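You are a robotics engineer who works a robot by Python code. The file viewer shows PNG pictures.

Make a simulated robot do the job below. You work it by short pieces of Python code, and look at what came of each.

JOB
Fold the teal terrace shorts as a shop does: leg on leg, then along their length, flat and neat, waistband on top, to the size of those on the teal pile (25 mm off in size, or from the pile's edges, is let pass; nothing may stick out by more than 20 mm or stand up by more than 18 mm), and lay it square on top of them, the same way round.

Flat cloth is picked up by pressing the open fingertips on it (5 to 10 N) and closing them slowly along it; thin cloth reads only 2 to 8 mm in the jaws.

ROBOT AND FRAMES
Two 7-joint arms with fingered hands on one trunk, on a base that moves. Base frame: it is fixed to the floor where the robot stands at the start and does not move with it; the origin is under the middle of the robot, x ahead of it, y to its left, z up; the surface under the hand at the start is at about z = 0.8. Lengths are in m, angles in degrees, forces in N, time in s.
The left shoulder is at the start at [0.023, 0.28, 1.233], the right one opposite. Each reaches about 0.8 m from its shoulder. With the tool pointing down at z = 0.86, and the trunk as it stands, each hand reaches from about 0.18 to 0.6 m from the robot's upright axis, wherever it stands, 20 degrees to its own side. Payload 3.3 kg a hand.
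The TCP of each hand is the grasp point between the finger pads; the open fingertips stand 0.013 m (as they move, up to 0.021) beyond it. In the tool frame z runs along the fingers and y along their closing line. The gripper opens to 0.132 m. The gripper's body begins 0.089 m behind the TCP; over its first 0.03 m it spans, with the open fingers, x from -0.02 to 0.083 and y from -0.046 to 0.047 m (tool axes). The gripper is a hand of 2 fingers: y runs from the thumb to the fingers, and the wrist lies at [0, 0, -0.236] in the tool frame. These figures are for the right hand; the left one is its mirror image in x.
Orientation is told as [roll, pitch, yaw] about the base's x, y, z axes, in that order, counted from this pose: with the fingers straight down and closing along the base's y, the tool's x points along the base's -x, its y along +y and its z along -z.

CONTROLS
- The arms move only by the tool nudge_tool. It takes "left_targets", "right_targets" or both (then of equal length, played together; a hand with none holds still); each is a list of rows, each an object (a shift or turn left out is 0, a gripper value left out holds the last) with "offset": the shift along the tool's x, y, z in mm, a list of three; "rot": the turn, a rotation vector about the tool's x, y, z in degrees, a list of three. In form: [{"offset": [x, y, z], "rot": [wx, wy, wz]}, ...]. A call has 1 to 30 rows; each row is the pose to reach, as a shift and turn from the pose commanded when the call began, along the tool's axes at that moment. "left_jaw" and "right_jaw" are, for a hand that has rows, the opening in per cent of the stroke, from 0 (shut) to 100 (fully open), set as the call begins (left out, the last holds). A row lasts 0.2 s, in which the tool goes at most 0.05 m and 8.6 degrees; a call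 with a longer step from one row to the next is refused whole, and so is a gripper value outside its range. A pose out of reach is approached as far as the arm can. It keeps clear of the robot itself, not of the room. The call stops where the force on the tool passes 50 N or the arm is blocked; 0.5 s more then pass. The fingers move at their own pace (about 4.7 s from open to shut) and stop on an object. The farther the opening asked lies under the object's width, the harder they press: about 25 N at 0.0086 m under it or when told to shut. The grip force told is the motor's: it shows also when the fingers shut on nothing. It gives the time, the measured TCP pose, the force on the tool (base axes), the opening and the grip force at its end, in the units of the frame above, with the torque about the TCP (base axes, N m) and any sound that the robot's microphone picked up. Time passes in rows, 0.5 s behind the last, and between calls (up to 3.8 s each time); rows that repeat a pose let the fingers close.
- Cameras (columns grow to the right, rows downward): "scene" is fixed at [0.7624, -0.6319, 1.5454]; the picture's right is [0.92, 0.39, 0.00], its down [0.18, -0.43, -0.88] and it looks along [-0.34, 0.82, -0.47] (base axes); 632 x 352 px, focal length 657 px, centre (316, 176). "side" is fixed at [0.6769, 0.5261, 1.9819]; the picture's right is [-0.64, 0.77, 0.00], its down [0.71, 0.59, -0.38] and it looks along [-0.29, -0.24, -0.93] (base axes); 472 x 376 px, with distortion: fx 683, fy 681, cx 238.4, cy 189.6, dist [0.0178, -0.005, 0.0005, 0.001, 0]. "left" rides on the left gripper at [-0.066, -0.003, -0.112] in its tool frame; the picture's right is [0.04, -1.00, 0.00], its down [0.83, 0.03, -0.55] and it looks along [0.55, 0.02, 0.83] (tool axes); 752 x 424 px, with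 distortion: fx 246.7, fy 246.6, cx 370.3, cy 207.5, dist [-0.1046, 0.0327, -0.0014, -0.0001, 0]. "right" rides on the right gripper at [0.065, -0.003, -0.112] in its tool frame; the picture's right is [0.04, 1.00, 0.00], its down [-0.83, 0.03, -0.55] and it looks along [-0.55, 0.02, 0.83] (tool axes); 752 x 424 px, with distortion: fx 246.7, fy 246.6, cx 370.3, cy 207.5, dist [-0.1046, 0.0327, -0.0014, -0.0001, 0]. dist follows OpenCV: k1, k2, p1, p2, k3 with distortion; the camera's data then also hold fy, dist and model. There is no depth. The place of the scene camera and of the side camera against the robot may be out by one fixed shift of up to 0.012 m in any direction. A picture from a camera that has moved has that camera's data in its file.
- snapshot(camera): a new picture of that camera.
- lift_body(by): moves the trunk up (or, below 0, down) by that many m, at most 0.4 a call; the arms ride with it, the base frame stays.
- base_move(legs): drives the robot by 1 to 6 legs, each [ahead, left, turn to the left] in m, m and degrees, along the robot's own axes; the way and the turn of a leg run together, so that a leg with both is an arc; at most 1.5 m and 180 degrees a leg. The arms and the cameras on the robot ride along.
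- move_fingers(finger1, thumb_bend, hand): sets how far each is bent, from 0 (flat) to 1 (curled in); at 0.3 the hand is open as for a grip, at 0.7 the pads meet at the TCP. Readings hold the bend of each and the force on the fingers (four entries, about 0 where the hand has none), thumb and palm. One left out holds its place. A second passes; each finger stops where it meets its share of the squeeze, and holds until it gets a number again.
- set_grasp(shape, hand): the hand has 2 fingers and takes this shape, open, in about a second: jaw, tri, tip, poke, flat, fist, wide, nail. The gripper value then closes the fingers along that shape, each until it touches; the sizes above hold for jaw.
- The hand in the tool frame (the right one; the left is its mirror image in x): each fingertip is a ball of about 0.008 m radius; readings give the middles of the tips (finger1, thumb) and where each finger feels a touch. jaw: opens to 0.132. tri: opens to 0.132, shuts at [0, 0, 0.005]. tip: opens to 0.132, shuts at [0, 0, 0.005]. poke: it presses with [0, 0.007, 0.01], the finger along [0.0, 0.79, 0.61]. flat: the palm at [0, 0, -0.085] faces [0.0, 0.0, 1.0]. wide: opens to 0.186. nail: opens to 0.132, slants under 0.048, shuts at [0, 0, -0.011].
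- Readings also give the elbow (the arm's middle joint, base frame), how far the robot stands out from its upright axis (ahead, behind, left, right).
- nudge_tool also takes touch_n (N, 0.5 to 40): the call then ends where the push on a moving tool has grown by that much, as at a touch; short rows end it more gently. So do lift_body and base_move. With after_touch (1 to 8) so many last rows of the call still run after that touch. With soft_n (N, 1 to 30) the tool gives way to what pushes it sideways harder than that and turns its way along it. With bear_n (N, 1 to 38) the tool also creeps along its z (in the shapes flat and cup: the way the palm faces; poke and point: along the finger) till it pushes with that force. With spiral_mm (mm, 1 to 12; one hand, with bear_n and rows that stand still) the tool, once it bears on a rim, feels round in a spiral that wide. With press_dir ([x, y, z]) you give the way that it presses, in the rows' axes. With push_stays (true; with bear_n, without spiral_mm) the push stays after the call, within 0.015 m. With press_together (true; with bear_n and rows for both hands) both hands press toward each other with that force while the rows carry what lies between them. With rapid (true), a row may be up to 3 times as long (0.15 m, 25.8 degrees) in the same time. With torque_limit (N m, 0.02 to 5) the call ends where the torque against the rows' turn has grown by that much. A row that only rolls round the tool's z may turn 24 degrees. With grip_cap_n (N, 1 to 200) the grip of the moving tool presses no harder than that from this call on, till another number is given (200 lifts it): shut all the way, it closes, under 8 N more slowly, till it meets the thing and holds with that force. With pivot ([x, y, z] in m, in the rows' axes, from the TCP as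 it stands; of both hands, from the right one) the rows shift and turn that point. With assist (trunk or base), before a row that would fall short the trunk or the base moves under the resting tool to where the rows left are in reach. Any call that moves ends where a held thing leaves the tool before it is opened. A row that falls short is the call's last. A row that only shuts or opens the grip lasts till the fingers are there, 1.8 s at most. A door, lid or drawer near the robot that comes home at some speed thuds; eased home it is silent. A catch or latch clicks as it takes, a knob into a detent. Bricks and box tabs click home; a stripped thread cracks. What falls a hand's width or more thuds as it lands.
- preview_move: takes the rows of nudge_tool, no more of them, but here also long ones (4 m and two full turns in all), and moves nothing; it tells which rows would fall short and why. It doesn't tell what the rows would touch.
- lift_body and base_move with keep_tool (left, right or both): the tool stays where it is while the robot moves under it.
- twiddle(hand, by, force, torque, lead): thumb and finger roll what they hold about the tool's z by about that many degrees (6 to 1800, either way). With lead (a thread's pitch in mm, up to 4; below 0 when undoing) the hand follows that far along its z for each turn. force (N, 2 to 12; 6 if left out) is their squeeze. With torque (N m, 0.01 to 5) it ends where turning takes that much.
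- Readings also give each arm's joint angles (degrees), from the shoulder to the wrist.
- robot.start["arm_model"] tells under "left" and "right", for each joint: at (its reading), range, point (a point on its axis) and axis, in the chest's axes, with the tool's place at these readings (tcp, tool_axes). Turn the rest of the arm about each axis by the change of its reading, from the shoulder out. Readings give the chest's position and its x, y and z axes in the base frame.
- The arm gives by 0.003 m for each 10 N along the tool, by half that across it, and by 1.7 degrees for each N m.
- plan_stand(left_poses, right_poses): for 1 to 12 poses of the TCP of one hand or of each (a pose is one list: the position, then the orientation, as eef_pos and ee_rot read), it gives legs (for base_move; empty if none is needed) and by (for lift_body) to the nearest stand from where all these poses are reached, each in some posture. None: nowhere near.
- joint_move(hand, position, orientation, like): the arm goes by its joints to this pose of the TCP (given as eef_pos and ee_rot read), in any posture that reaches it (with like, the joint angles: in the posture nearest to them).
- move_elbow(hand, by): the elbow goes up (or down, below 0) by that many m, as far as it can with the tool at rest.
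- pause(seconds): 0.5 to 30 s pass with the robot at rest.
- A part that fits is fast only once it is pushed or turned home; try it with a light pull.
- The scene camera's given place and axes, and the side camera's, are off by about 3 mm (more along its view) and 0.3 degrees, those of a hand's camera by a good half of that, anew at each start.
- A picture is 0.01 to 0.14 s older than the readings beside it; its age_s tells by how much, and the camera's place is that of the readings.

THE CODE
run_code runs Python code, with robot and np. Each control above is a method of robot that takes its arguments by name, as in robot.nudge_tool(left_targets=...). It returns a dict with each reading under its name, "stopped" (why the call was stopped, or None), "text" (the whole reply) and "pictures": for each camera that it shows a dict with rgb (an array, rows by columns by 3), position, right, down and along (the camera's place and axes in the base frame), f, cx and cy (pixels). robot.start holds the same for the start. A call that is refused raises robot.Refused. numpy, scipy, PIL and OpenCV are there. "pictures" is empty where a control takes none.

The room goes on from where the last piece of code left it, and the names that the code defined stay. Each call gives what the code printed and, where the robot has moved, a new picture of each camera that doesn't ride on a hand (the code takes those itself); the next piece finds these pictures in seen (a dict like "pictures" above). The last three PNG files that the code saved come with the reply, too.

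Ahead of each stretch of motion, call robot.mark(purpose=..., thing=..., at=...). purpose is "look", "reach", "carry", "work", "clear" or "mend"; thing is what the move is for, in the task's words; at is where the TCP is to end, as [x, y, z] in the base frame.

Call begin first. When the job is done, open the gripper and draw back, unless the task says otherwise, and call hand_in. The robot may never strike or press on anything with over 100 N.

Request:
begin()

```text
The code runs in /workdir/runs/start0.
clock: 0.0
left_eef_pos: [0.3112, 0.436, 1.1236]
left_ee_rot: [0.0, 0.1, 0.0]
left_contact_force: [0.0, 0.0, 0.0]
left_ft_torque: [0.0, 0.0, 0.0]
left_finger_gap: 0.1318
left_grip_force: 0.1
left_shape: jaw
left_bend: [0.3, 0.3]
left_finger forces: [0.0, 0.0, 0.0, 0.1, 0.0, 0.0]
left_fingertips: [[0.0008, 0.0749, 0.0042], [0.0, -0.0751, 0.004]]
left_joint angles: [-11.1, 135.7, 20.3, 111.0, -73.4, 41.8, -139.3]
left_elbow: [0.094, 0.477, 1.438]
right_eef_pos: [0.3464, 0.0023, 1.0959]
right_ee_rot: [-0.6, -0.3, 0.1]
right_contact_force: [0.0, 0.0, 0.0]
right_ft_torque: [0.0, 0.0, 0.0]
right_finger_gap: 0.1318
right_grip_force: 0.1
right_shape: jaw
right_bend: [0.3, 0.3]
right_finger forces: [0.1, 0.0, 0.1, 0.0, 0.0, 0.1]
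right_fingertips: [[0.0004, 0.0737, 0.0055], [-0.0001, -0.0739, 0.005]]
right_joint angles: [131.9, -12.4, -106.4, 79.4, -72.5, 43.5, 92.5]
right_elbow: [0.239, -0.191, 1.41]
trunk travel left (down, up): [-0.515, 0.246]
robot x, y, heading: [0.0005, 0.0021, 0.1]
stands out: [0.4, 0.28, 0.56, 0.34]
chest position: [0.0072, 0.0026, 1.2329]
chest axes: [[0.9998, 0.0, -0.0196], [0.0, 1.0, -0.0021], [0.0196, 0.0021, 0.9998]]
at 0 s; pictures: scene, side
```

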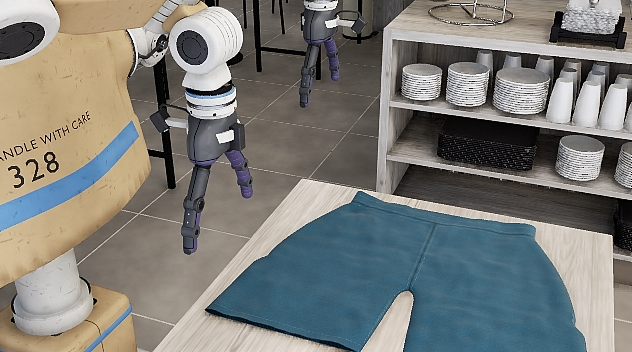

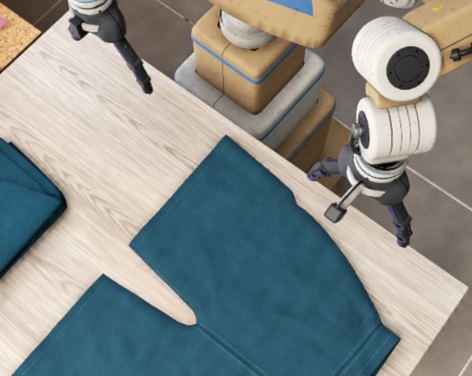

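```python
from PIL import Image
import cv2, json
print(robot.start.keys())
P={}
for c in ['scene','side','left','right']:
    r=robot.snapshot(camera=c)
    p=r['pictures'][c]; P[c]=p
    print(c,{k:v for k,v in p.items() if k!='rgb'})
def save(name,rgb,s=2):
    Image.fromarray(rgb).resize((int(rgb.shape[1]*s),int(rgb.shape[0]*s)),Image.LANCZOS).save(name)
for c in P: save(c+'.png',P[c]['rgb'])
print(robot.start['arm_model'])
```

```text
dict_keys(['stopped', 'text', 'clock', 'left_eef_pos', 'left_ee_rot', 'left_contact_force', 'left_ft_torque', 'left_finger_gap', 'left_grip_force', 'left_shape', 'left_bend', 'left_finger forces', 'left_fingertips', 'left_joint angles', 'left_elbow', 'right_eef_pos', 'right_ee_rot', 'right_contact_force', 'right_ft_torque', 'right_finger_gap', 'right_grip_force', 'right_shape', 'right_bend', 'right_finger forces', 'right_fingertips', 'right_joint angles', 'right_elbow', 'trunk travel left (down, up)', 'robot x, y, heading', 'stands out', 'chest position', 'chest axes', 'pictures', 'arm_model'])
scene {'position': array([ 0.7624, -0.6319,  1.5454]), 'right': array([0.9229, 0.385 , 0.    ]), 'down': array([ 0.1801, -0.4317, -0.8838]), 'along': array([-0.3403,  0.8157, -0.4678]), 'f': 656.8, 'cx': 316.0, 'cy': 176.0, 'age_s': 0.073}
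side {'position': array([0.6769, 0.5261, 1.9819]), 'right': array([-0.6417,  0.767 ,  0.    ]), 'down': array([ 0.7102,  0.5943, -0.3774]), 'along': array([-0.2894, -0.2422, -0.9261]), 'f': 683.0, 'cx': 238.4, 'cy': 189.6, 'fy': 681.0, 'dist': array([ 0.0178, -0.005 ,  0.0005,  0.001 ,  0.    ]), 'model': 'radial', 'age_s': 0.067}
left {'position': array([0.3772, 0.4335, 1.2357]), 'right': array([-3.950e-02, -9.992e-01,  9.000e-04]), 'down': array([-0.8322,  0.0334,  0.5535]), 'along': array([-0.5531,  0.0211, -0.8329]), 'f': 246.7, 'cx': 370.3, 'cy': 207.5, 'fy': 246.6, 'dist': array([-1.046e-01,  3.270e-02, -1.400e-03, -1.000e-04,  0.000e+00]), 'model': 'radial', 'age_s': 0.039}
right {'position': array([2.8200e-01, 4.0000e-04, 1.2068e+00]), 'right': array([-0.0446,  0.9989, -0.0106]), 'down': array([0.8298, 0.0429, 0.5564]), 'along': array([ 0.5563,  0.016 , -0.8308]), 'f': 246.7, 'cx': 370.3, 'cy': 207.5, 'fy': 246.6, 'dist': array([-1.046e-01,  3.270e-02, -1.400e-03, -1.000e-04,  0.000e+00]), 'model': 'radial', 'age_s': 0.028}
{'left': {'at': [-11.07, 135.66, 20.26, 110.96, -73.45, 41.75, -139.26], 'range': [[-66.0, 170.0], [-23.0, 147.0], [-147.0, 147.0], [2.0, 144.0], [-84.0, 84.0], [-115.0, 115.0], [-172.0, 172.0]], 'point': [[0.0163, 0.2116, 0.0014], [0.0163, 0.2776, 0.0015], [0.0281, 0.3385, 0.063], [0.083, 0.4737, 0.2081], [0.2656, 0.3944, 0.1885], [0.2975, 0.4303, 0.1365], [0.2987, 0.4306, 0.0816]], 'axis': [[0.0, -1.0, -0.0021], [0.982, 0.0004, -0.1891], [-0.1352, -0.6975, -0.7038], [0.216, 0.6724, -0.7079], [-0.4722, -0.5627, -0.6786], [-0.7576, 0.6525, -0.0139], [-0.0217, -0.004, 0.9998]], 'slides': [False, False, False, False, False, False, False], 'tcp': [0.3026, 0.4313, -0.0998], 'tool_axes': [[-0.9998, -0.0002, -0.0217], [-0.0003, 1.0, 0.004], [0.0217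, 0.004, -0.9998]]}, 'right': {'at': [131.92, -12.39, -106.45, 79.39, -72.46, 43.49, 92.47], 'range': [[-66.0, 170.0], [-23.0, 147.0], [-147.0, 147.0], [2.0, 144.0], [-84.0, 84.0], [-115.0, 115.0], [-172.0, 172.0]], 'point': [[0.0163, -0.2168, 0.0005], [0.0163, -0.2828, 0.0003], [0.0796, -0.2642, 0.0575], [0.2284, -0.1942, 0.1813], [0.282, -0.0029, 0.1578], [0.332, -0.001, 0.1078], [0.3336, -0.0013, 0.0528]], 'axis': [[0.0, -1.0, -0.0021], [0.6703, 0.0016, -0.7421], [0.7248, 0.2133, 0.6551], [-0.688, 0.2751, 0.6716], [0.7056, 0.037, 0.7076], [-0.0454, 0.9989, -0.0071], [0.0275, -0.0058, -0.9996]], 'slides': [False, False, False, False, False, False, False], 'tcp': [0.3385, -0.0023, -0.1284], 'tool_axes': [[-0.9996, -0.0024, -0.0274], [-0.0023, 1.0, -0.0059], [0.0275, -0.0058, -0.9996]]}}
at 0 s; pictures: side.png, left.png, right.png
```

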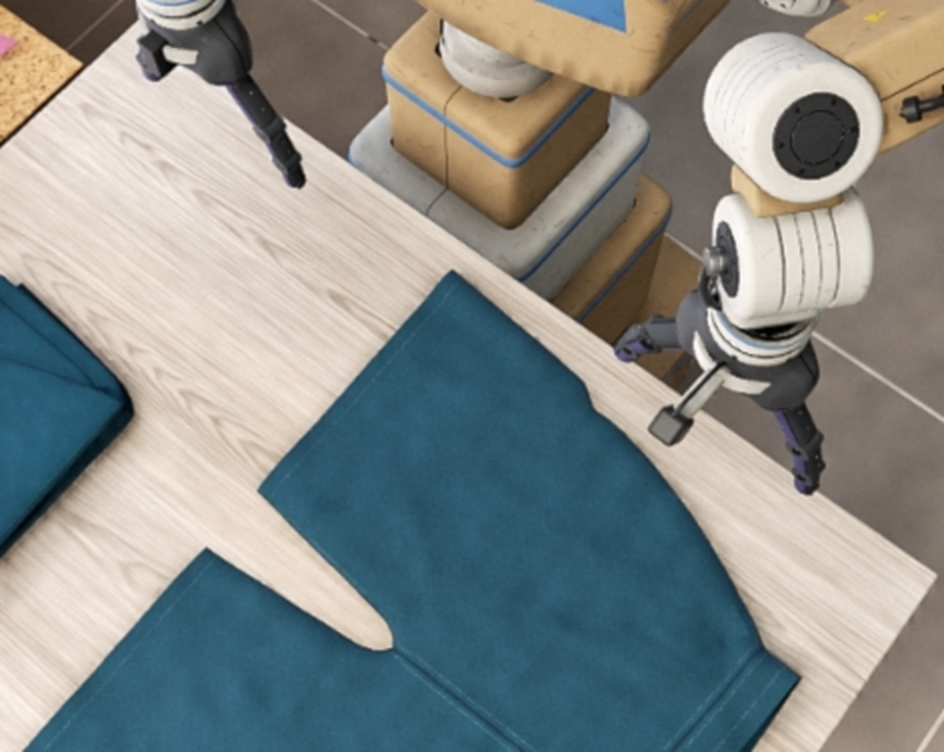

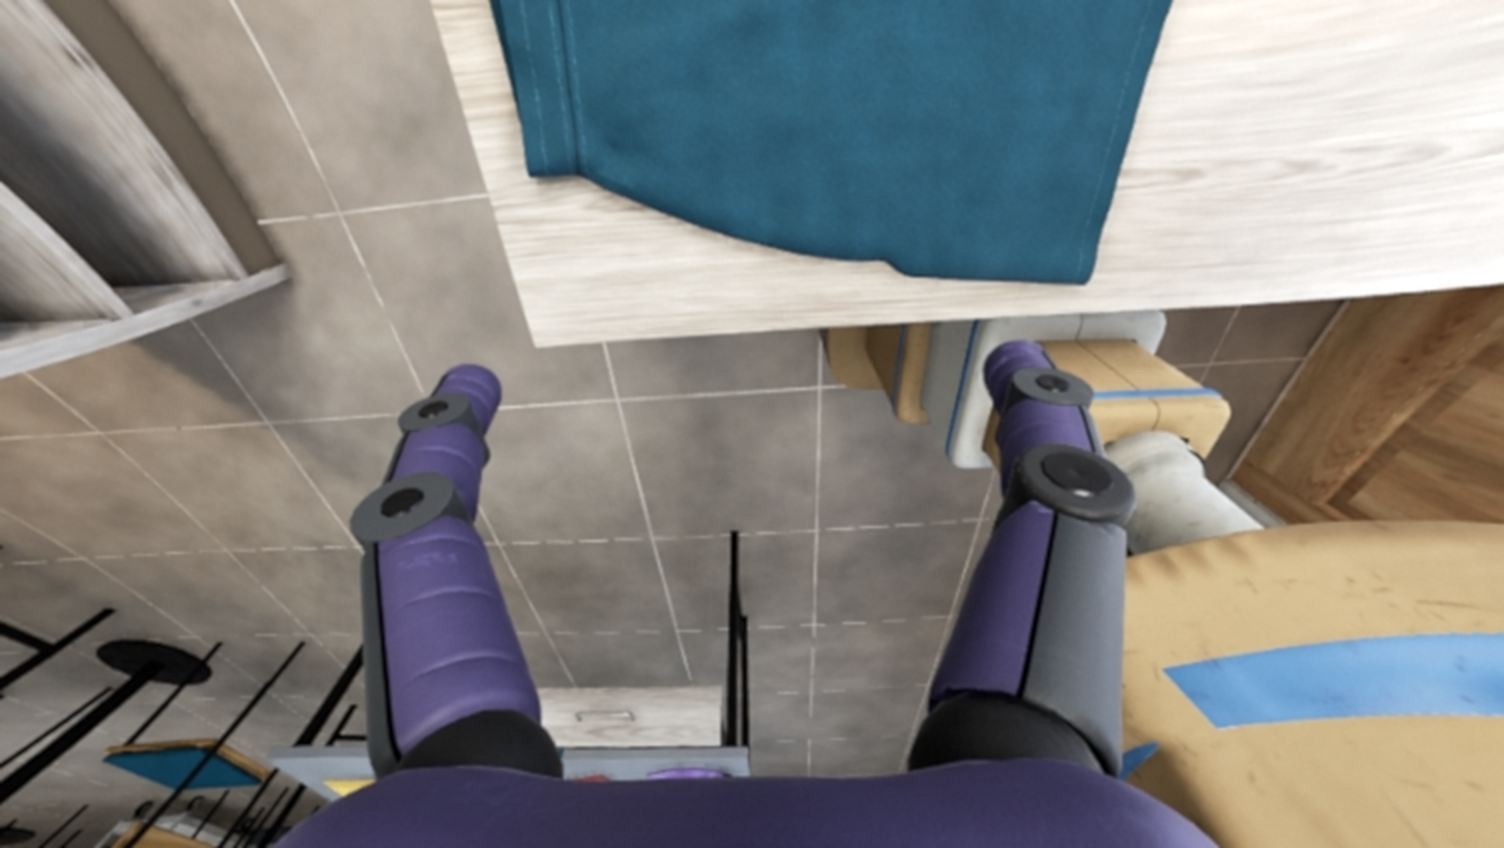

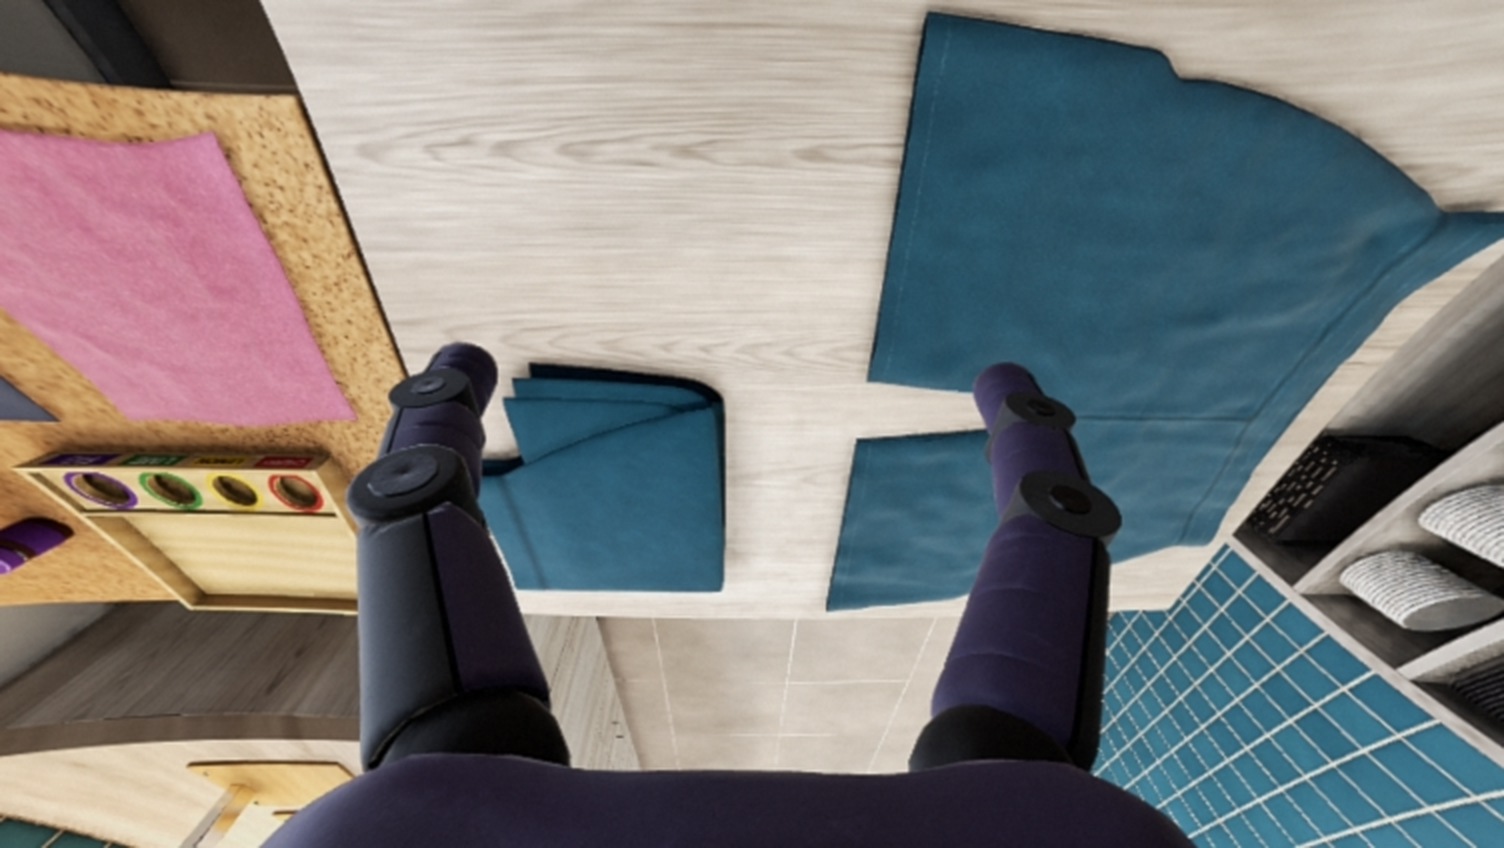

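```python
from PIL import ImageDraw
def proj(p,X):
    X=np.asarray(X,float); d=X-np.array(p['position'])
    z=d@np.array(p['along']); x=d@np.array(p['right'])/z; y=d@np.array(p['down'])/z
    r2=x*x+y*y
    if 'dist' in p:
        k1,k2,p1,p2,k3=p['dist']
        f=1+k1*r2+k2*r2**2+k3*r2**3
        x,y=x*f+2*p1*x*y+p2*(r2+2*x*x), y*f+p1*(r2+2*y*y)+2*p2*x*y
    u=p['f']*x+p['cx']; v=p.get('fy',p['f'])*y+p['cy']
    u=np.where(z>0.01,u,-1e4)
    return np.stack([u,v],-1)
def ray(p,u,v):
    K=np.array([[p['f'],0,p['cx']],[0,p.get('fy',p['f']),p['cy']],[0,0,1]])
    if 'dist' in p:
        xy=cv2.undistortPointsIter(np.array([[[u,v]]],float),K,np.array(p['dist']),None,None,(3,100,1e-9))[0,0]
    else: xy=[(u-p['cx'])/p['f'],(v-p['cy'])/p['f']]
    d=np.array(p['along'])+xy[0]*np.array(p['right'])+xy[1]*np.array(p['down'])
    return np.array(p['position']),d/np.linalg.norm(d)
def onz(p,u,v,z=0.8):
    o,d=ray(p,u,v); return o+d*(z-o[2])/d[2]
def tri(*obs):
    A=np.zeros((3,3));b=np.zeros(3)
    rs=[ray(*o) for o in obs]
    for o,d in rs:
        M=np.eye(3)-np.outer(d,d);A+=M;b+=M@o
    X=np.linalg.solve(A,b)
    return X.round(4),[round(float(np.linalg.norm(np.cross(X-o,d))),4) for o,d in rs]
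def ortho(p,z=0.8,xr=(0.1,1.0),yr=(-0.5,0.7),res=0.001,grid=True,name=None):
    # picture: up = +x, left = +y
    xs=np.arange(xr[1],xr[0],-res); ys=np.arange(yr[1],yr[0],-res)
    Xg,Yg=np.meshgrid(xs,ys,indexing='ij')
    uv=proj(p,np.stack([Xg,Yg,np.full_like(Xg,z)],-1)).astype(np.float32)
    im=cv2.remap(p['rgb'],uv[...,0],uv[...,1],cv2.INTER_CUBIC)
    I=Image.fromarray(im)
    if grid:
        D=ImageDraw.Draw(I,'RGBA')
        for x in np.arange(np.ceil(xr[0]*20)/20,xr[1],0.05):
            v=(xr[1]-x)/res; D.line([(0,v),(I.width,v)],fill=(255,255,0,70)); D.text((2,v),'%.2f'%x,fill=(255,0,0,255))
        for y in np.arange(np.ceil(yr[0]*20)/20,yr[1],0.05):
            u=(yr[1]-y)/res; D.line([(u,0),(u,I.height)],fill=(255,255,0,70)); D.text((u,2),'%.2f'%y,fill=(255,0,0,255))
    if name: I.save(name)
    return I
print(tri((P['scene'],301,179),(P['side'],468,287),(P['left'],267.5,173.5)))
print(tri((P['scene'],205,309),(P['side'],226,135),(P['left'],545,141),(P['right'],464,6)))
print(tri((P['scene'],358,191),(P['side'],400.5,339),(P['left'],264,88)))
print(tri((P['side'],129.5,245),(P['right'],434,190),(P['scene'],360,351)))
for c in ['scene','side','right']: ortho(P[c],name='o_'+c+'.png')
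```

```text
(array([0.185 , 0.6459, 0.7972]), [0.0049, 0.0042, 0.0091])
(array([0.232 , 0.1217, 0.8072]), [0.0065, 0.0076, 0.0065, 0.0082])
(array([0.3425, 0.6067, 0.8153]), [0.0063, 0.0036, 0.0094])
(array([0.5156, 0.1341, 0.7963]), [0.0011, 0.0065, 0.006])
at 0 s; pictures: o_scene.png, o_side.png, o_right.png
```

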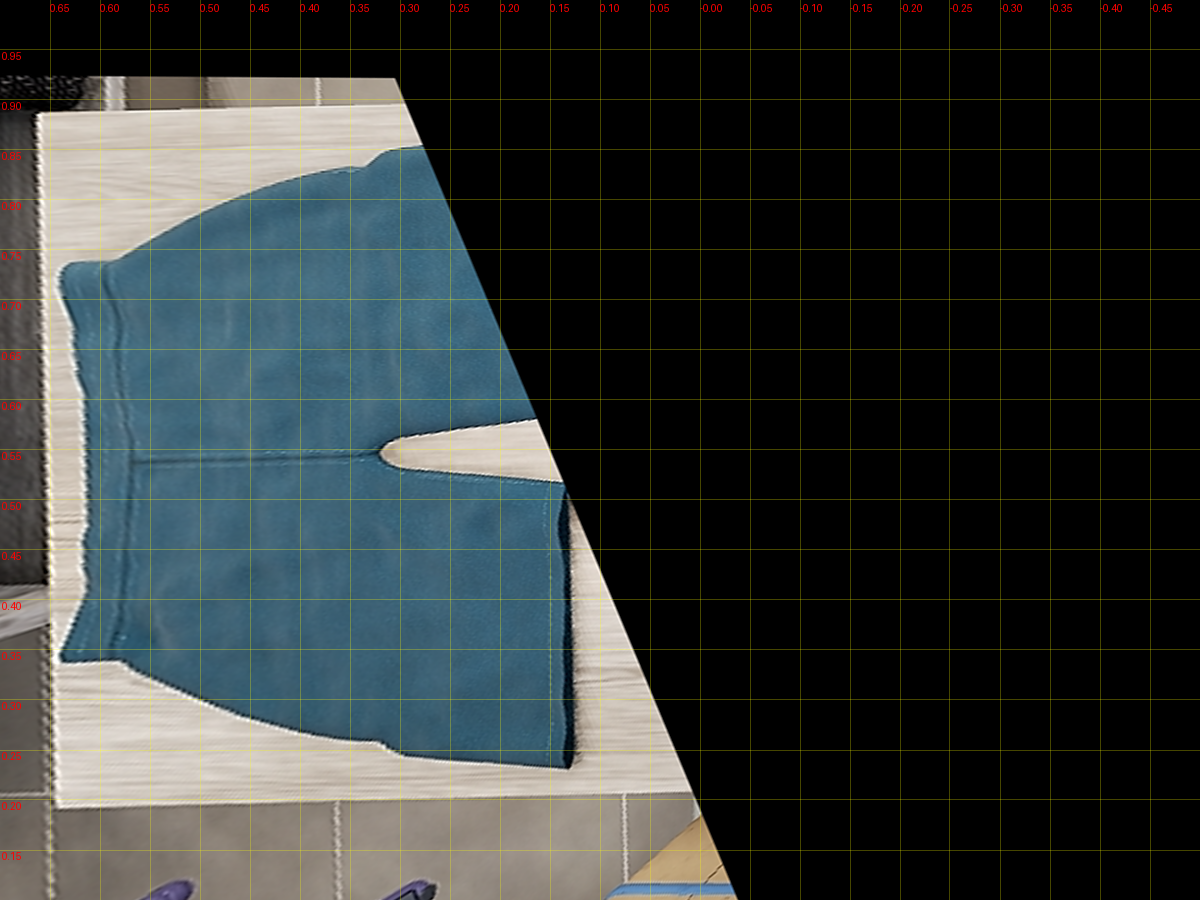

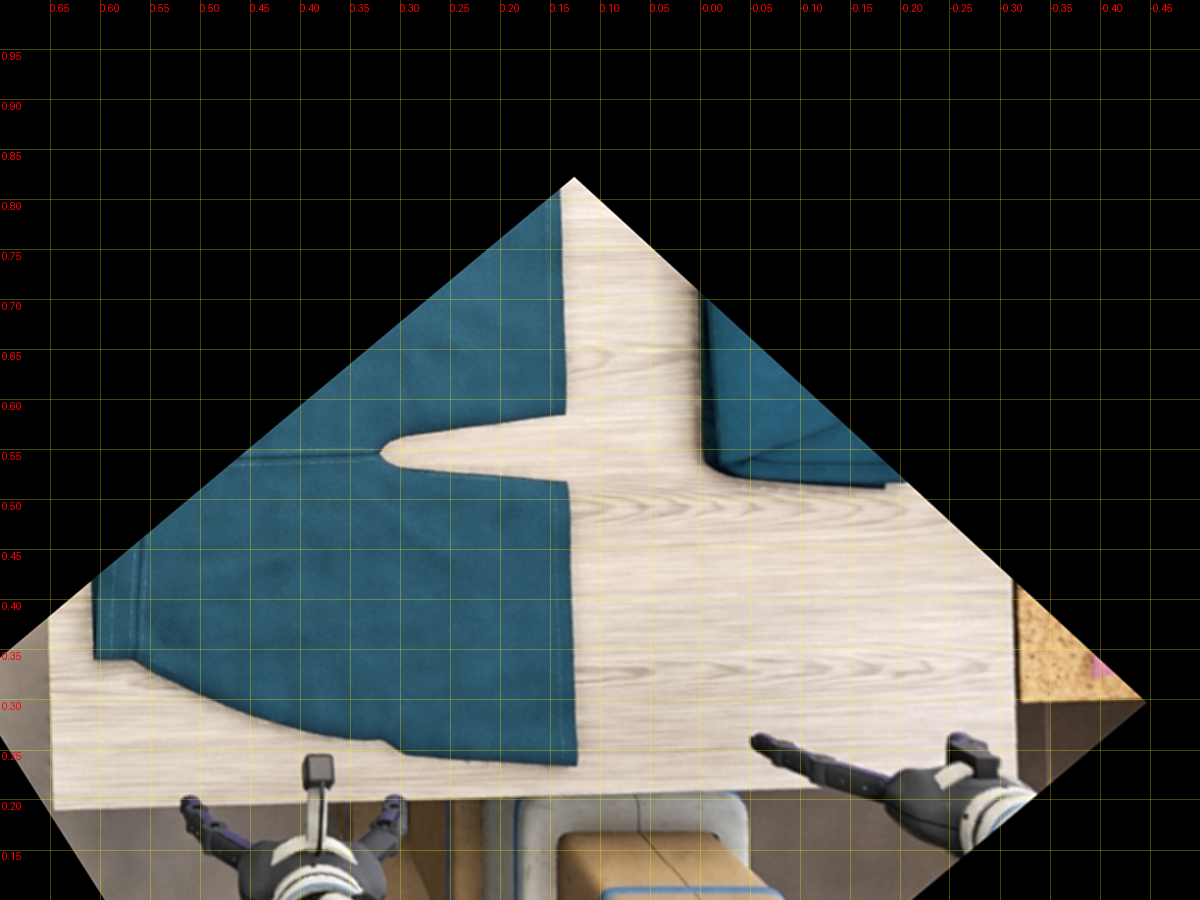

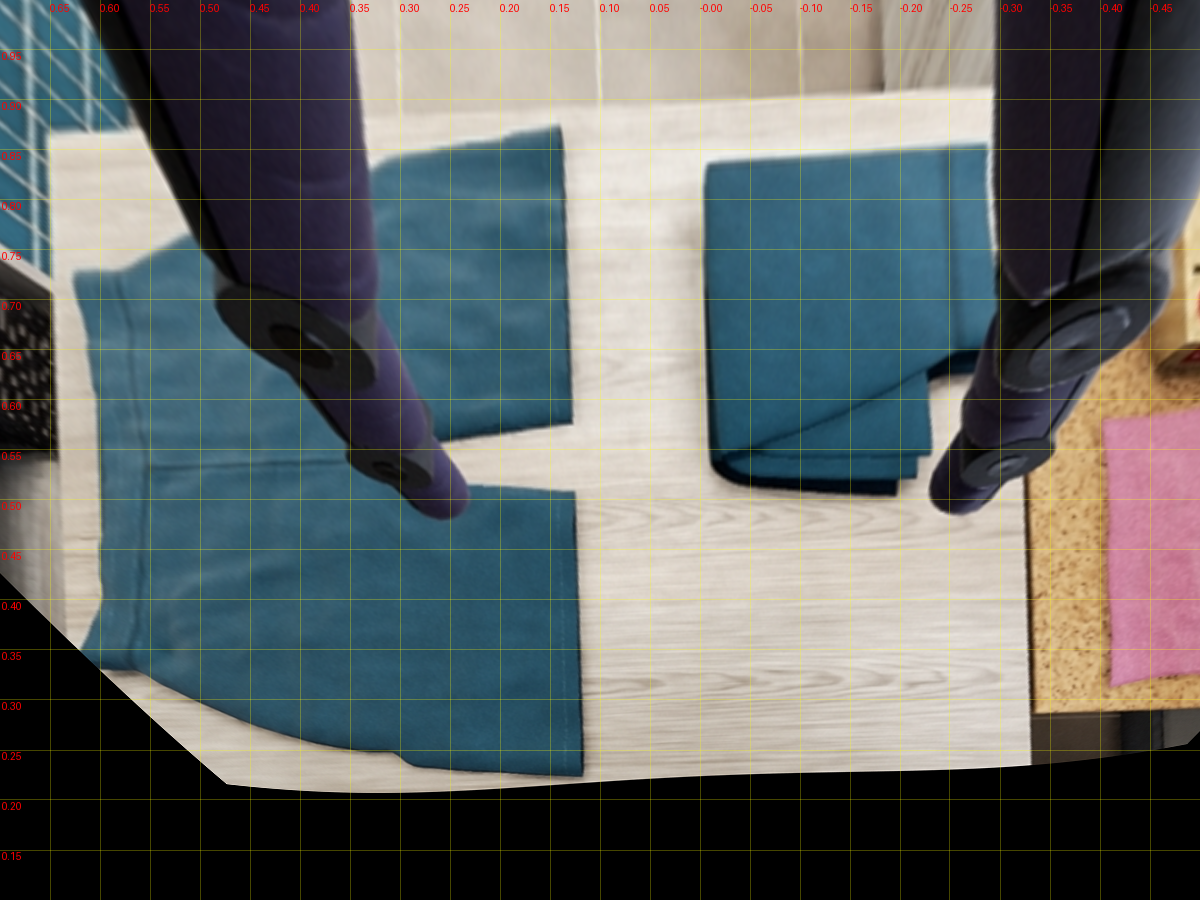

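```python
def crop(p,box,s,name):
    I=Image.fromarray(p['rgb']).crop(box); I=I.resize((I.width*s,I.height*s),Image.BICUBIC)
    a=np.asarray(I).astype(float)/255; I=Image.fromarray((255*a**0.7).astype(np.uint8)); I.save(name)
crop(P['right'],(220,165,380,310),7,'a.png')
crop(P['side'],(0,120,100,300),6,'b.png')
crop(P['scene'],(180,170,632,352),3,'c.png')
```

```text
at 0 s; pictures: a.png, b.png, c.png
```

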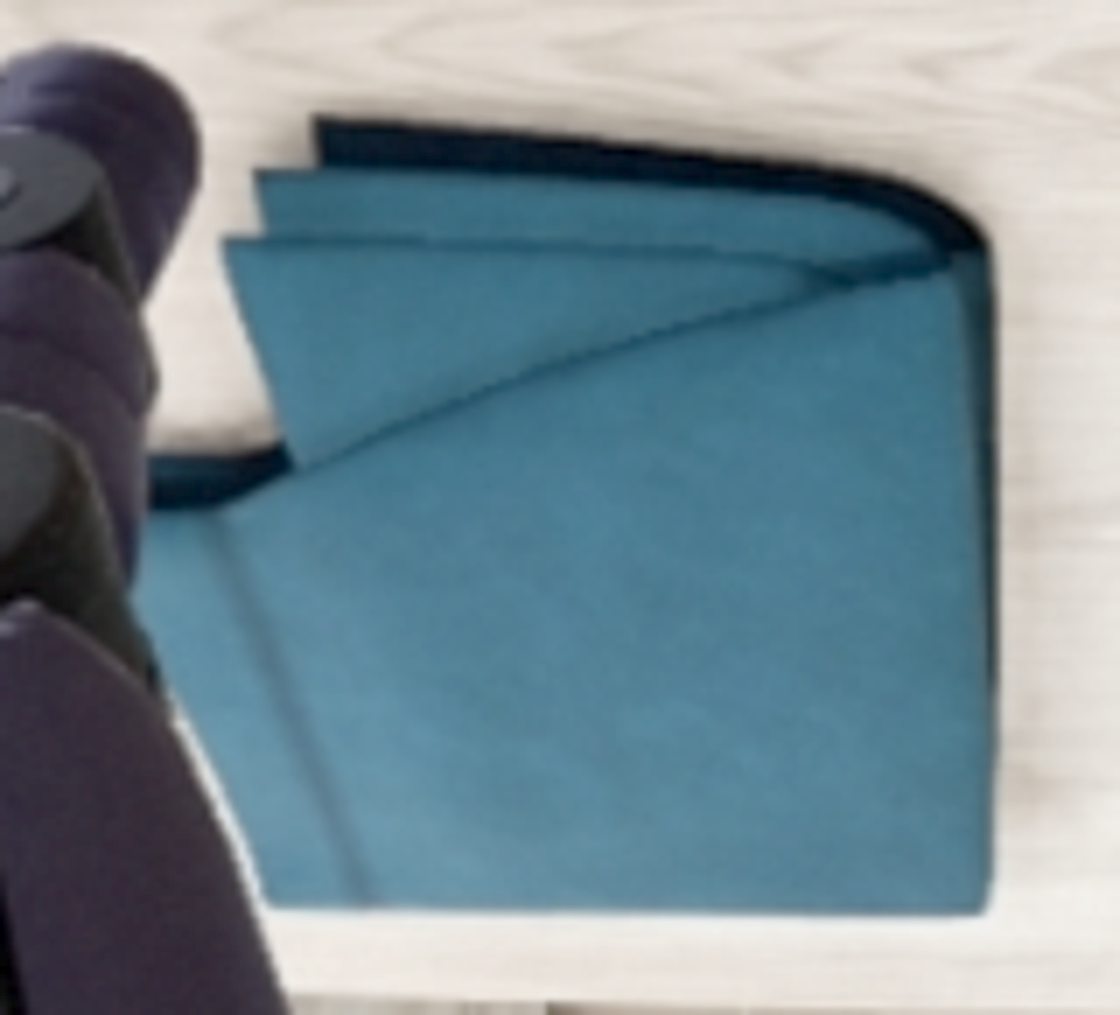

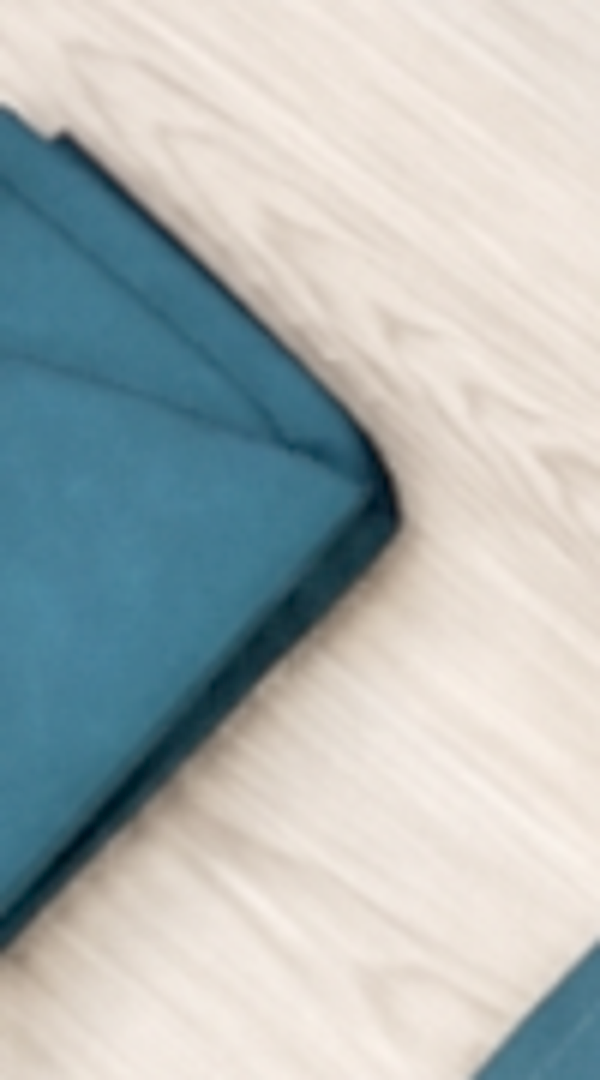

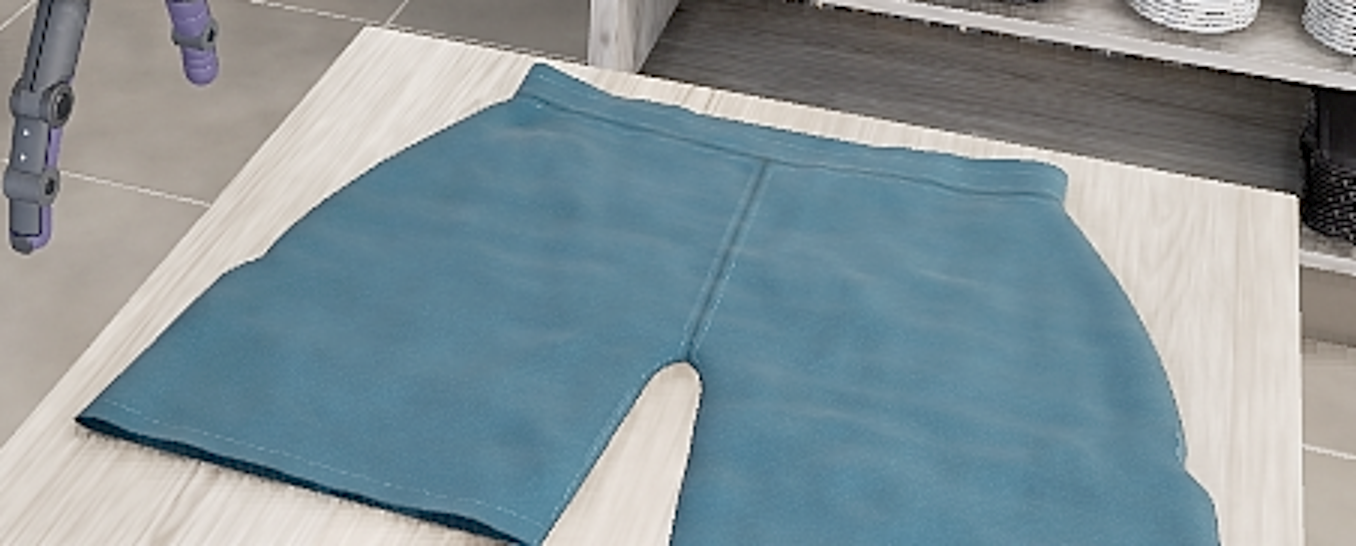

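```python
def show(r): print({k:v for k,v in r.items() if k not in('pictures',)} if isinstance(r,dict) else r)
for x in [0.6,0.65,0.7,0.75,0.8,0.85]:
  for pitch in [0,-20,-40,-60]:
    try:
        r=robot.plan_stand(right_poses=[[x,0.16,0.815,0,pitch,0]])
        print(x,pitch,r['text'][:300])
    except Exception as e: print(x,pitch,e)
```

```text
0.6 0 legs: [[0.0, 0.0, 60.0]]
by: -0.1
0.6 -20 legs: [[0.075, 0.15, 0.0], [0.0, 0.0, 15.0]]
by: -0.2
0.6 -40 legs: [[0.075, 0.15, 0.0]]
by: -0.2
0.6 -60 legs: [[0.075, 0.15, 0.0]]
by: -0.2
0.65 0 legs: [[0.0, 0.075, 0.0], [0.0, 0.0, 60.0]]
by: -0.1
0.65 -20 legs: [[0.075, 0.075, 0.0], [0.0, 0.0, 30.0]]
by: -0.2
0.65 -40 legs: [[0.075, 0.225, 0.0]]
by: -0.2
0.65 -60 legs: [[0.075, 0.15, 0.0]]
by: -0.2
0.7 0 legs: [[0.075, 0.0, 0.0], [0.0, 0.0, 60.0]]
by: -0.2
0.7 -20 legs: [[0.075, 0.15, 0.0], [0.0, 0.0, 30.0]]
by: -0.2
0.7 -40 legs: [[0.075, 0.15, 0.0], [0.0, 0.0, 15.0]]
by: -0.2
0.7 -60 legs: [[0.075, 0.225, 0.0]]
by: -0.2
0.75 0 legs: [[0.075, 0.075, 0.0], [0.0, 0.0, 60.0]]
by: -0.2
0.75 -20 legs: [[0.075, 0.225, 0.0], [0.0, 0.0, 30.0]]
by: -0.2
0.75 -40 legs: [[0.075, 0.15, 0.0], [0.0, 0.0, 30.0]]
by: -0.2
0.75 -60 legs: [[0.075, 0.075, 0.0], [0.0, 0.0, 30.0]]
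by: -0.2
0.8 0 legs: [[0.075, 0.075, 0.0], [0.0, 0.0, 90.0]]
by: -0.2
0.8 -20 legs: [[0.075, 0.075, 0.0], [0.0, 0.0, 60.0]]
by: -0.2
0.8 -40 legs: [[0.075, 0.225, 0.0], [0.0, 0.0, 30.0]]
by: -0.2
0.8 -60 legs: [[0.075, 0.15, 0.0], [0.0, 0.0, 30.0]]
by: -0.2
0.85 0 legs: [[1.05, 0.225, 0.0]]
by: 0.1
0.85 -20 legs: [[0.075, 0.15, 0.0], [0.0, 0.0, 60.0]]
by: -0.2
0.85 -40 legs: [[0.075, 0.0, 0.0], [0.0, 0.0, 60.0]]
by: -0.2
0.85 -60 legs: [[0.075, 0.225, 0.0], [0.0, 0.0, 30.0]]
by: -0.2
at 0 s; pictures: scene, side
```

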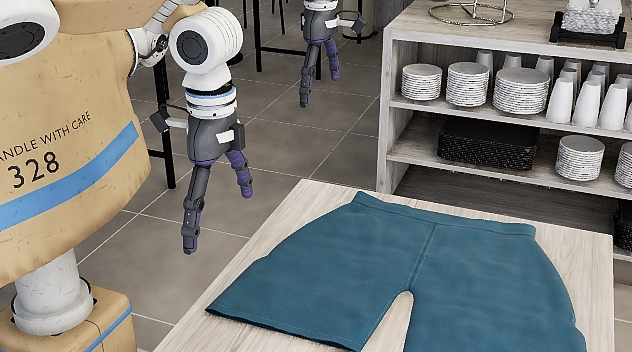

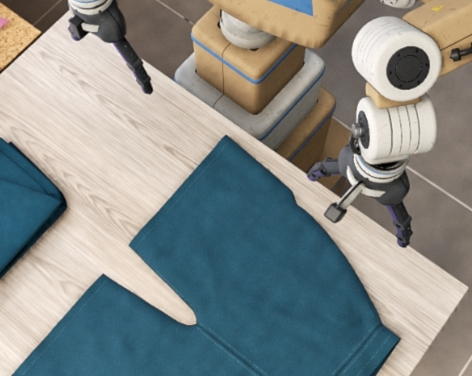

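```python
for xr,xl in [(0.85,0.72),(0.82,0.70),(0.78,0.70),(0.75,0.68),(0.7,0.68),(0.65,0.65)]:
  for pitch in [-30,-45,-60,-75]:
    try:
        r=robot.plan_stand(right_poses=[[xr,0.16,0.812,0,pitch,0]],left_poses=[[xl,0.58,0.812,0,pitch,0]])
        print(xr,xl,pitch,r['text'][:300].replace('\n',' '))
    except Exception as e: print(xr,pitch,e)
crop(P['scene'],(0,100,220,352),4,'a.png')
crop(P['side'],(150,0,360,180),5,'b.png')
crop(P['left'],(380,120,700,330),4,'c.png')
```

```text
0.85 0.72 -30 legs: None by: None
0.85 0.72 -45 legs: [[0.075, 0.3, 0.0], [0.0, 0.0, 15.0]] by: -0.2
0.85 0.72 -60 legs: [[0.075, 0.3, 0.0], [0.0, 0.0, 15.0]] by: -0.2
0.85 0.72 -75 legs: [[0.075, 0.3, 0.0], [0.0, 0.0, 15.0]] by: -0.2
0.82 0.7 -30 legs: None by: None
0.82 0.7 -45 legs: [[0.075, 0.3, 0.0], [0.0, 0.0, 15.0]] by: -0.2
0.82 0.7 -60 legs: [[0.075, 0.3, 0.0], [0.0, 0.0, 15.0]] by: -0.2
0.82 0.7 -75 legs: [[0.075, 0.3, 0.0], [0.0, 0.0, 15.0]] by: -0.2
0.78 0.7 -30 legs: None by: None
0.78 0.7 -45 legs: [[0.075, 0.3, 0.0], [0.0, 0.0, 15.0]] by: -0.2
0.78 0.7 -60 legs: [[0.075, 0.225, 0.0], [0.0, 0.0, 15.0]] by: -0.2
0.78 0.7 -75 legs: [[0.075, 0.225, 0.0], [0.0, 0.0, 15.0]] by: -0.2
0.75 0.68 -30 legs: [[0.075, 0.3, 0.0], [0.0, 0.0, 15.0]] by: -0.2
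0.75 0.68 -45 legs: [[0.075, 0.225, 0.0], [0.0, 0.0, 15.0]] by: -0.2
0.75 0.68 -60 legs: [[0.075, 0.225, 0.0], [0.0, 0.0, 15.0]] by: -0.2
0.75 0.68 -75 legs: [[0.075, 0.225, 0.0], [0.0, 0.0, 15.0]] by: -0.2
0.7 0.68 -30 legs: [[0.075, 0.3, 0.0]] by: -0.2
0.7 0.68 -45 legs: [[0.075, 0.3, 0.0]] by: -0.2
0.7 0.68 -60 legs: [[0.075, 0.225, 0.0]] by: -0.2
0.7 0.68 -75 legs: [[0.075, 0.225, 0.0]] by: -0.2
0.65 0.65 -30 legs: [[0.075, 0.3, 0.0]] by: -0.2
0.65 0.65 -45 legs: [[0.075, 0.225, 0.0]] by: -0.2
0.65 0.65 -60 legs: [[0.075, 0.15, 0.0]] by: -0.2
0.65 0.65 -75 legs: [[0.075, 0.15, 0.0]] by: -0.2
at 0 s; pictures: scene, side, a.png, b.png, c.png
```

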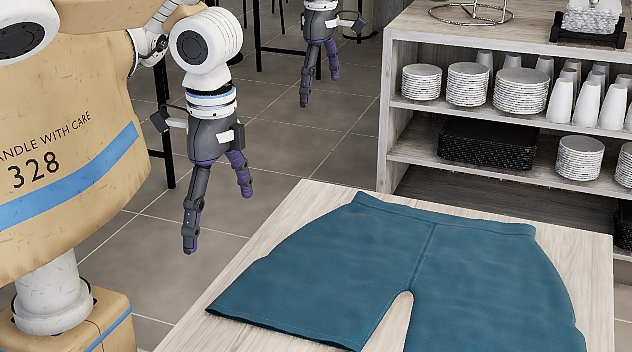

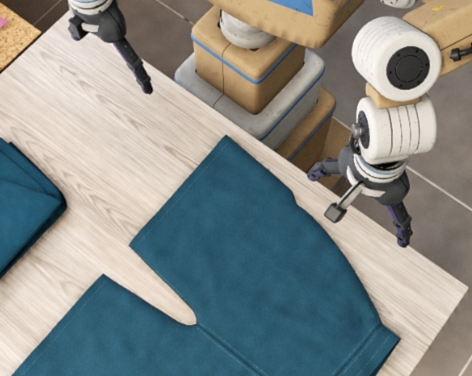

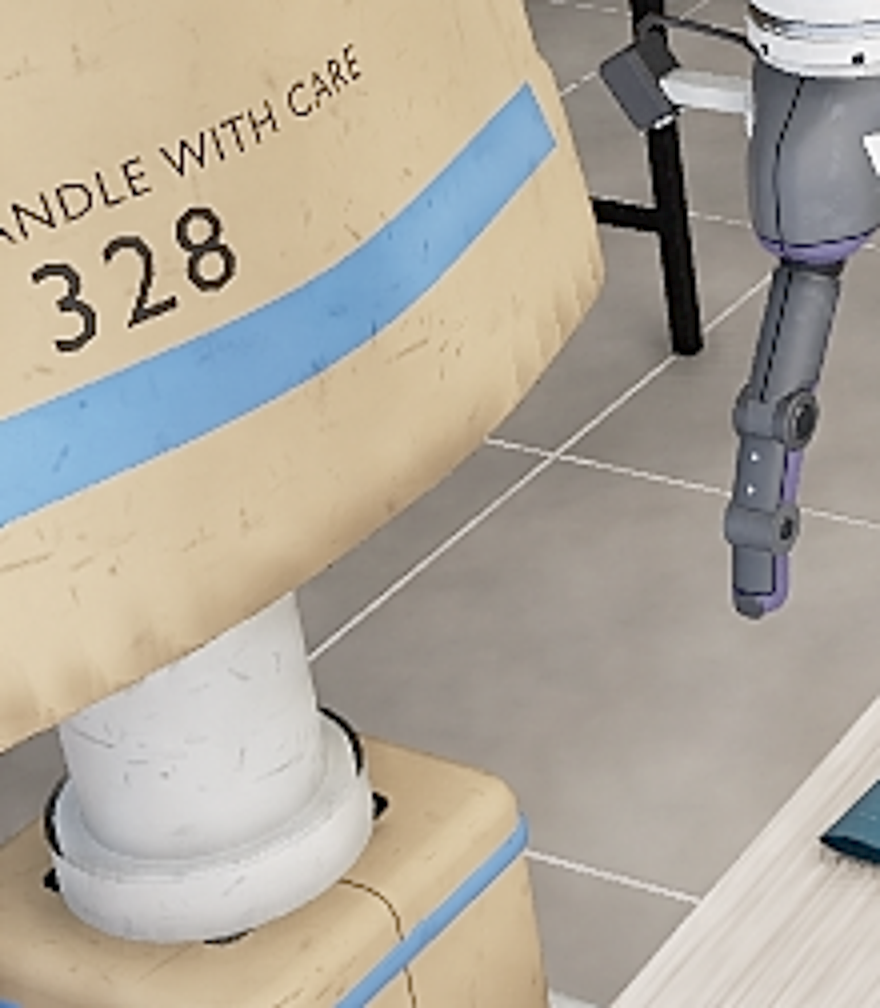

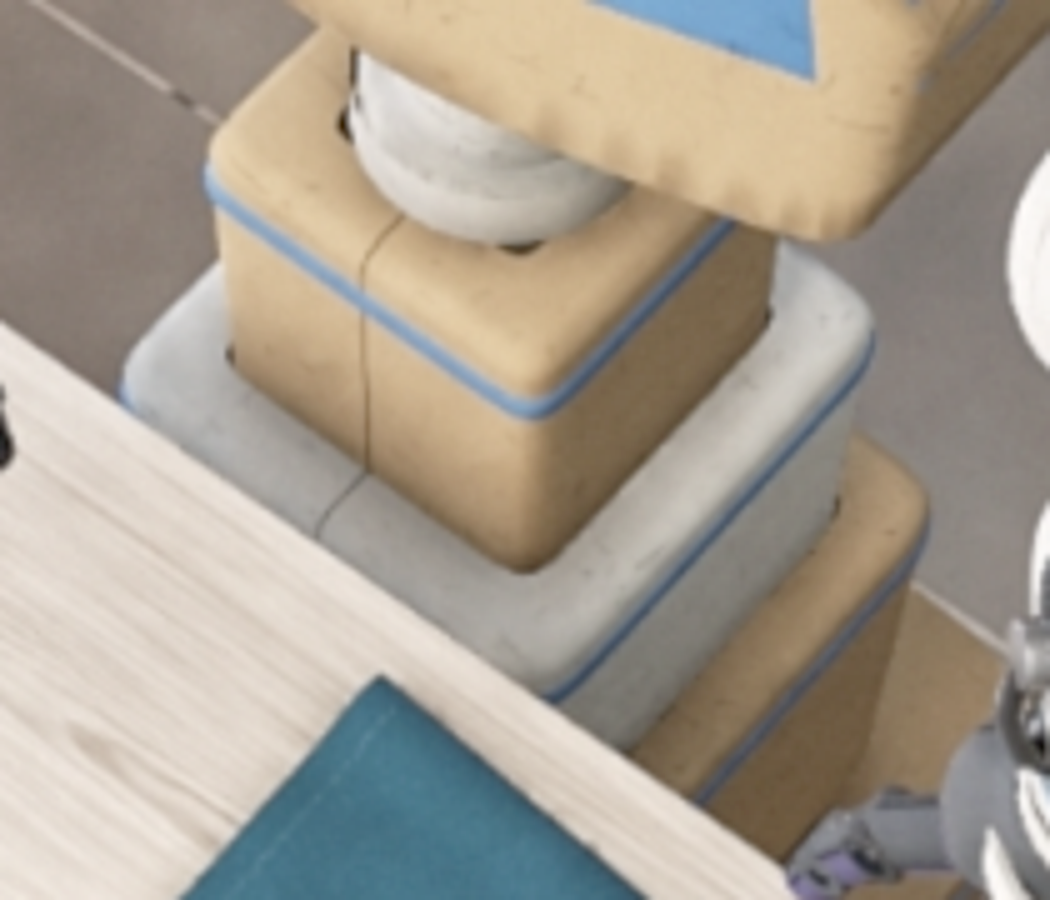

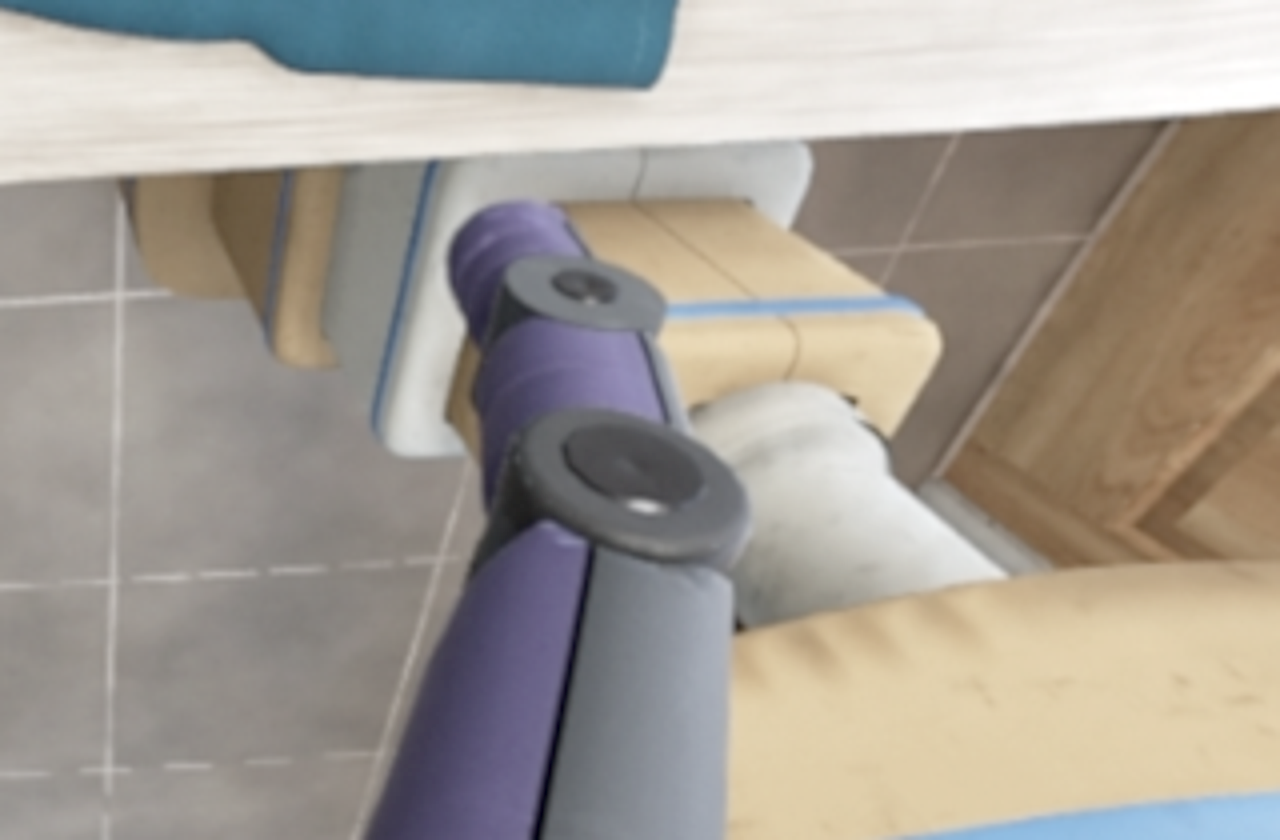

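```python
print('col seam',tri((P['scene'],100,338.75),(P['side'],223,60),(P['left'],570.5,197)))
print('chest corner',tri((P['scene'],150.75,168.75),(P['side'],318,46)))
print('blue tip',tri((P['scene'],139,136),(P['side'],313,15.6),(P['left'],584,335)))
print('grey seam',tri((P['side'],214,106),(P['left'],540.5,157)))
print('grey/tan seam',tri((P['side'],223.4,94),(P['left'],539,170)))
# pile
print('pile bottom hem corner',tri((P['side'],65/6,120+131/6),(P['right'],220+315/7,165+118/7)))
print('pile top fold corner',tri((P['side'],370/6,120+485/6),(P['right'],220+950/7,165+272/7)))
print('pile top cross',tri((P['side'],290/6,120+443/6),(P['right'],220+835/7,165+285/7)))
print('pile bottom fold corner',tri((P['side'],402/6,120+520/6),(P['right'],220+990/7,165+248/7)))
ortho(P['left'],name='o_left.png',xr=(-0.4,0.5),yr=(-0.2,1.2))
```

```text
col seam (array([0.1033, 0.0063, 0.7956]), [0.0038, 0.0041, 0.0076])
chest corner (array([0.0923, 0.2092, 1.014 ]), [0.0024, 0.0024])
blue tip (array([0.0936, 0.1904, 1.0895]), [0.0049, 0.0023, 0.0064])
grey seam (array([0.1469, 0.0181, 0.6784]), [0.0056, 0.0056])
grey/tan seam (array([0.1178, 0.0206, 0.6929]), [0.0052, 0.0052])
pile bottom hem corner (array([ 0.5107, -0.1946,  0.7885]), [0.0047, 0.0047])
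pile top fold corner (array([ 0.5378, -0.0177,  0.8115]), [0.003, 0.003])
pile top cross (array([ 0.5439, -0.0483,  0.8103]), [0.0041, 0.0041])
pile bottom fold corner (array([ 0.538 , -0.0076,  0.7982]), [0.0027, 0.0027])
at 0 s; pictures: o_left.png
```

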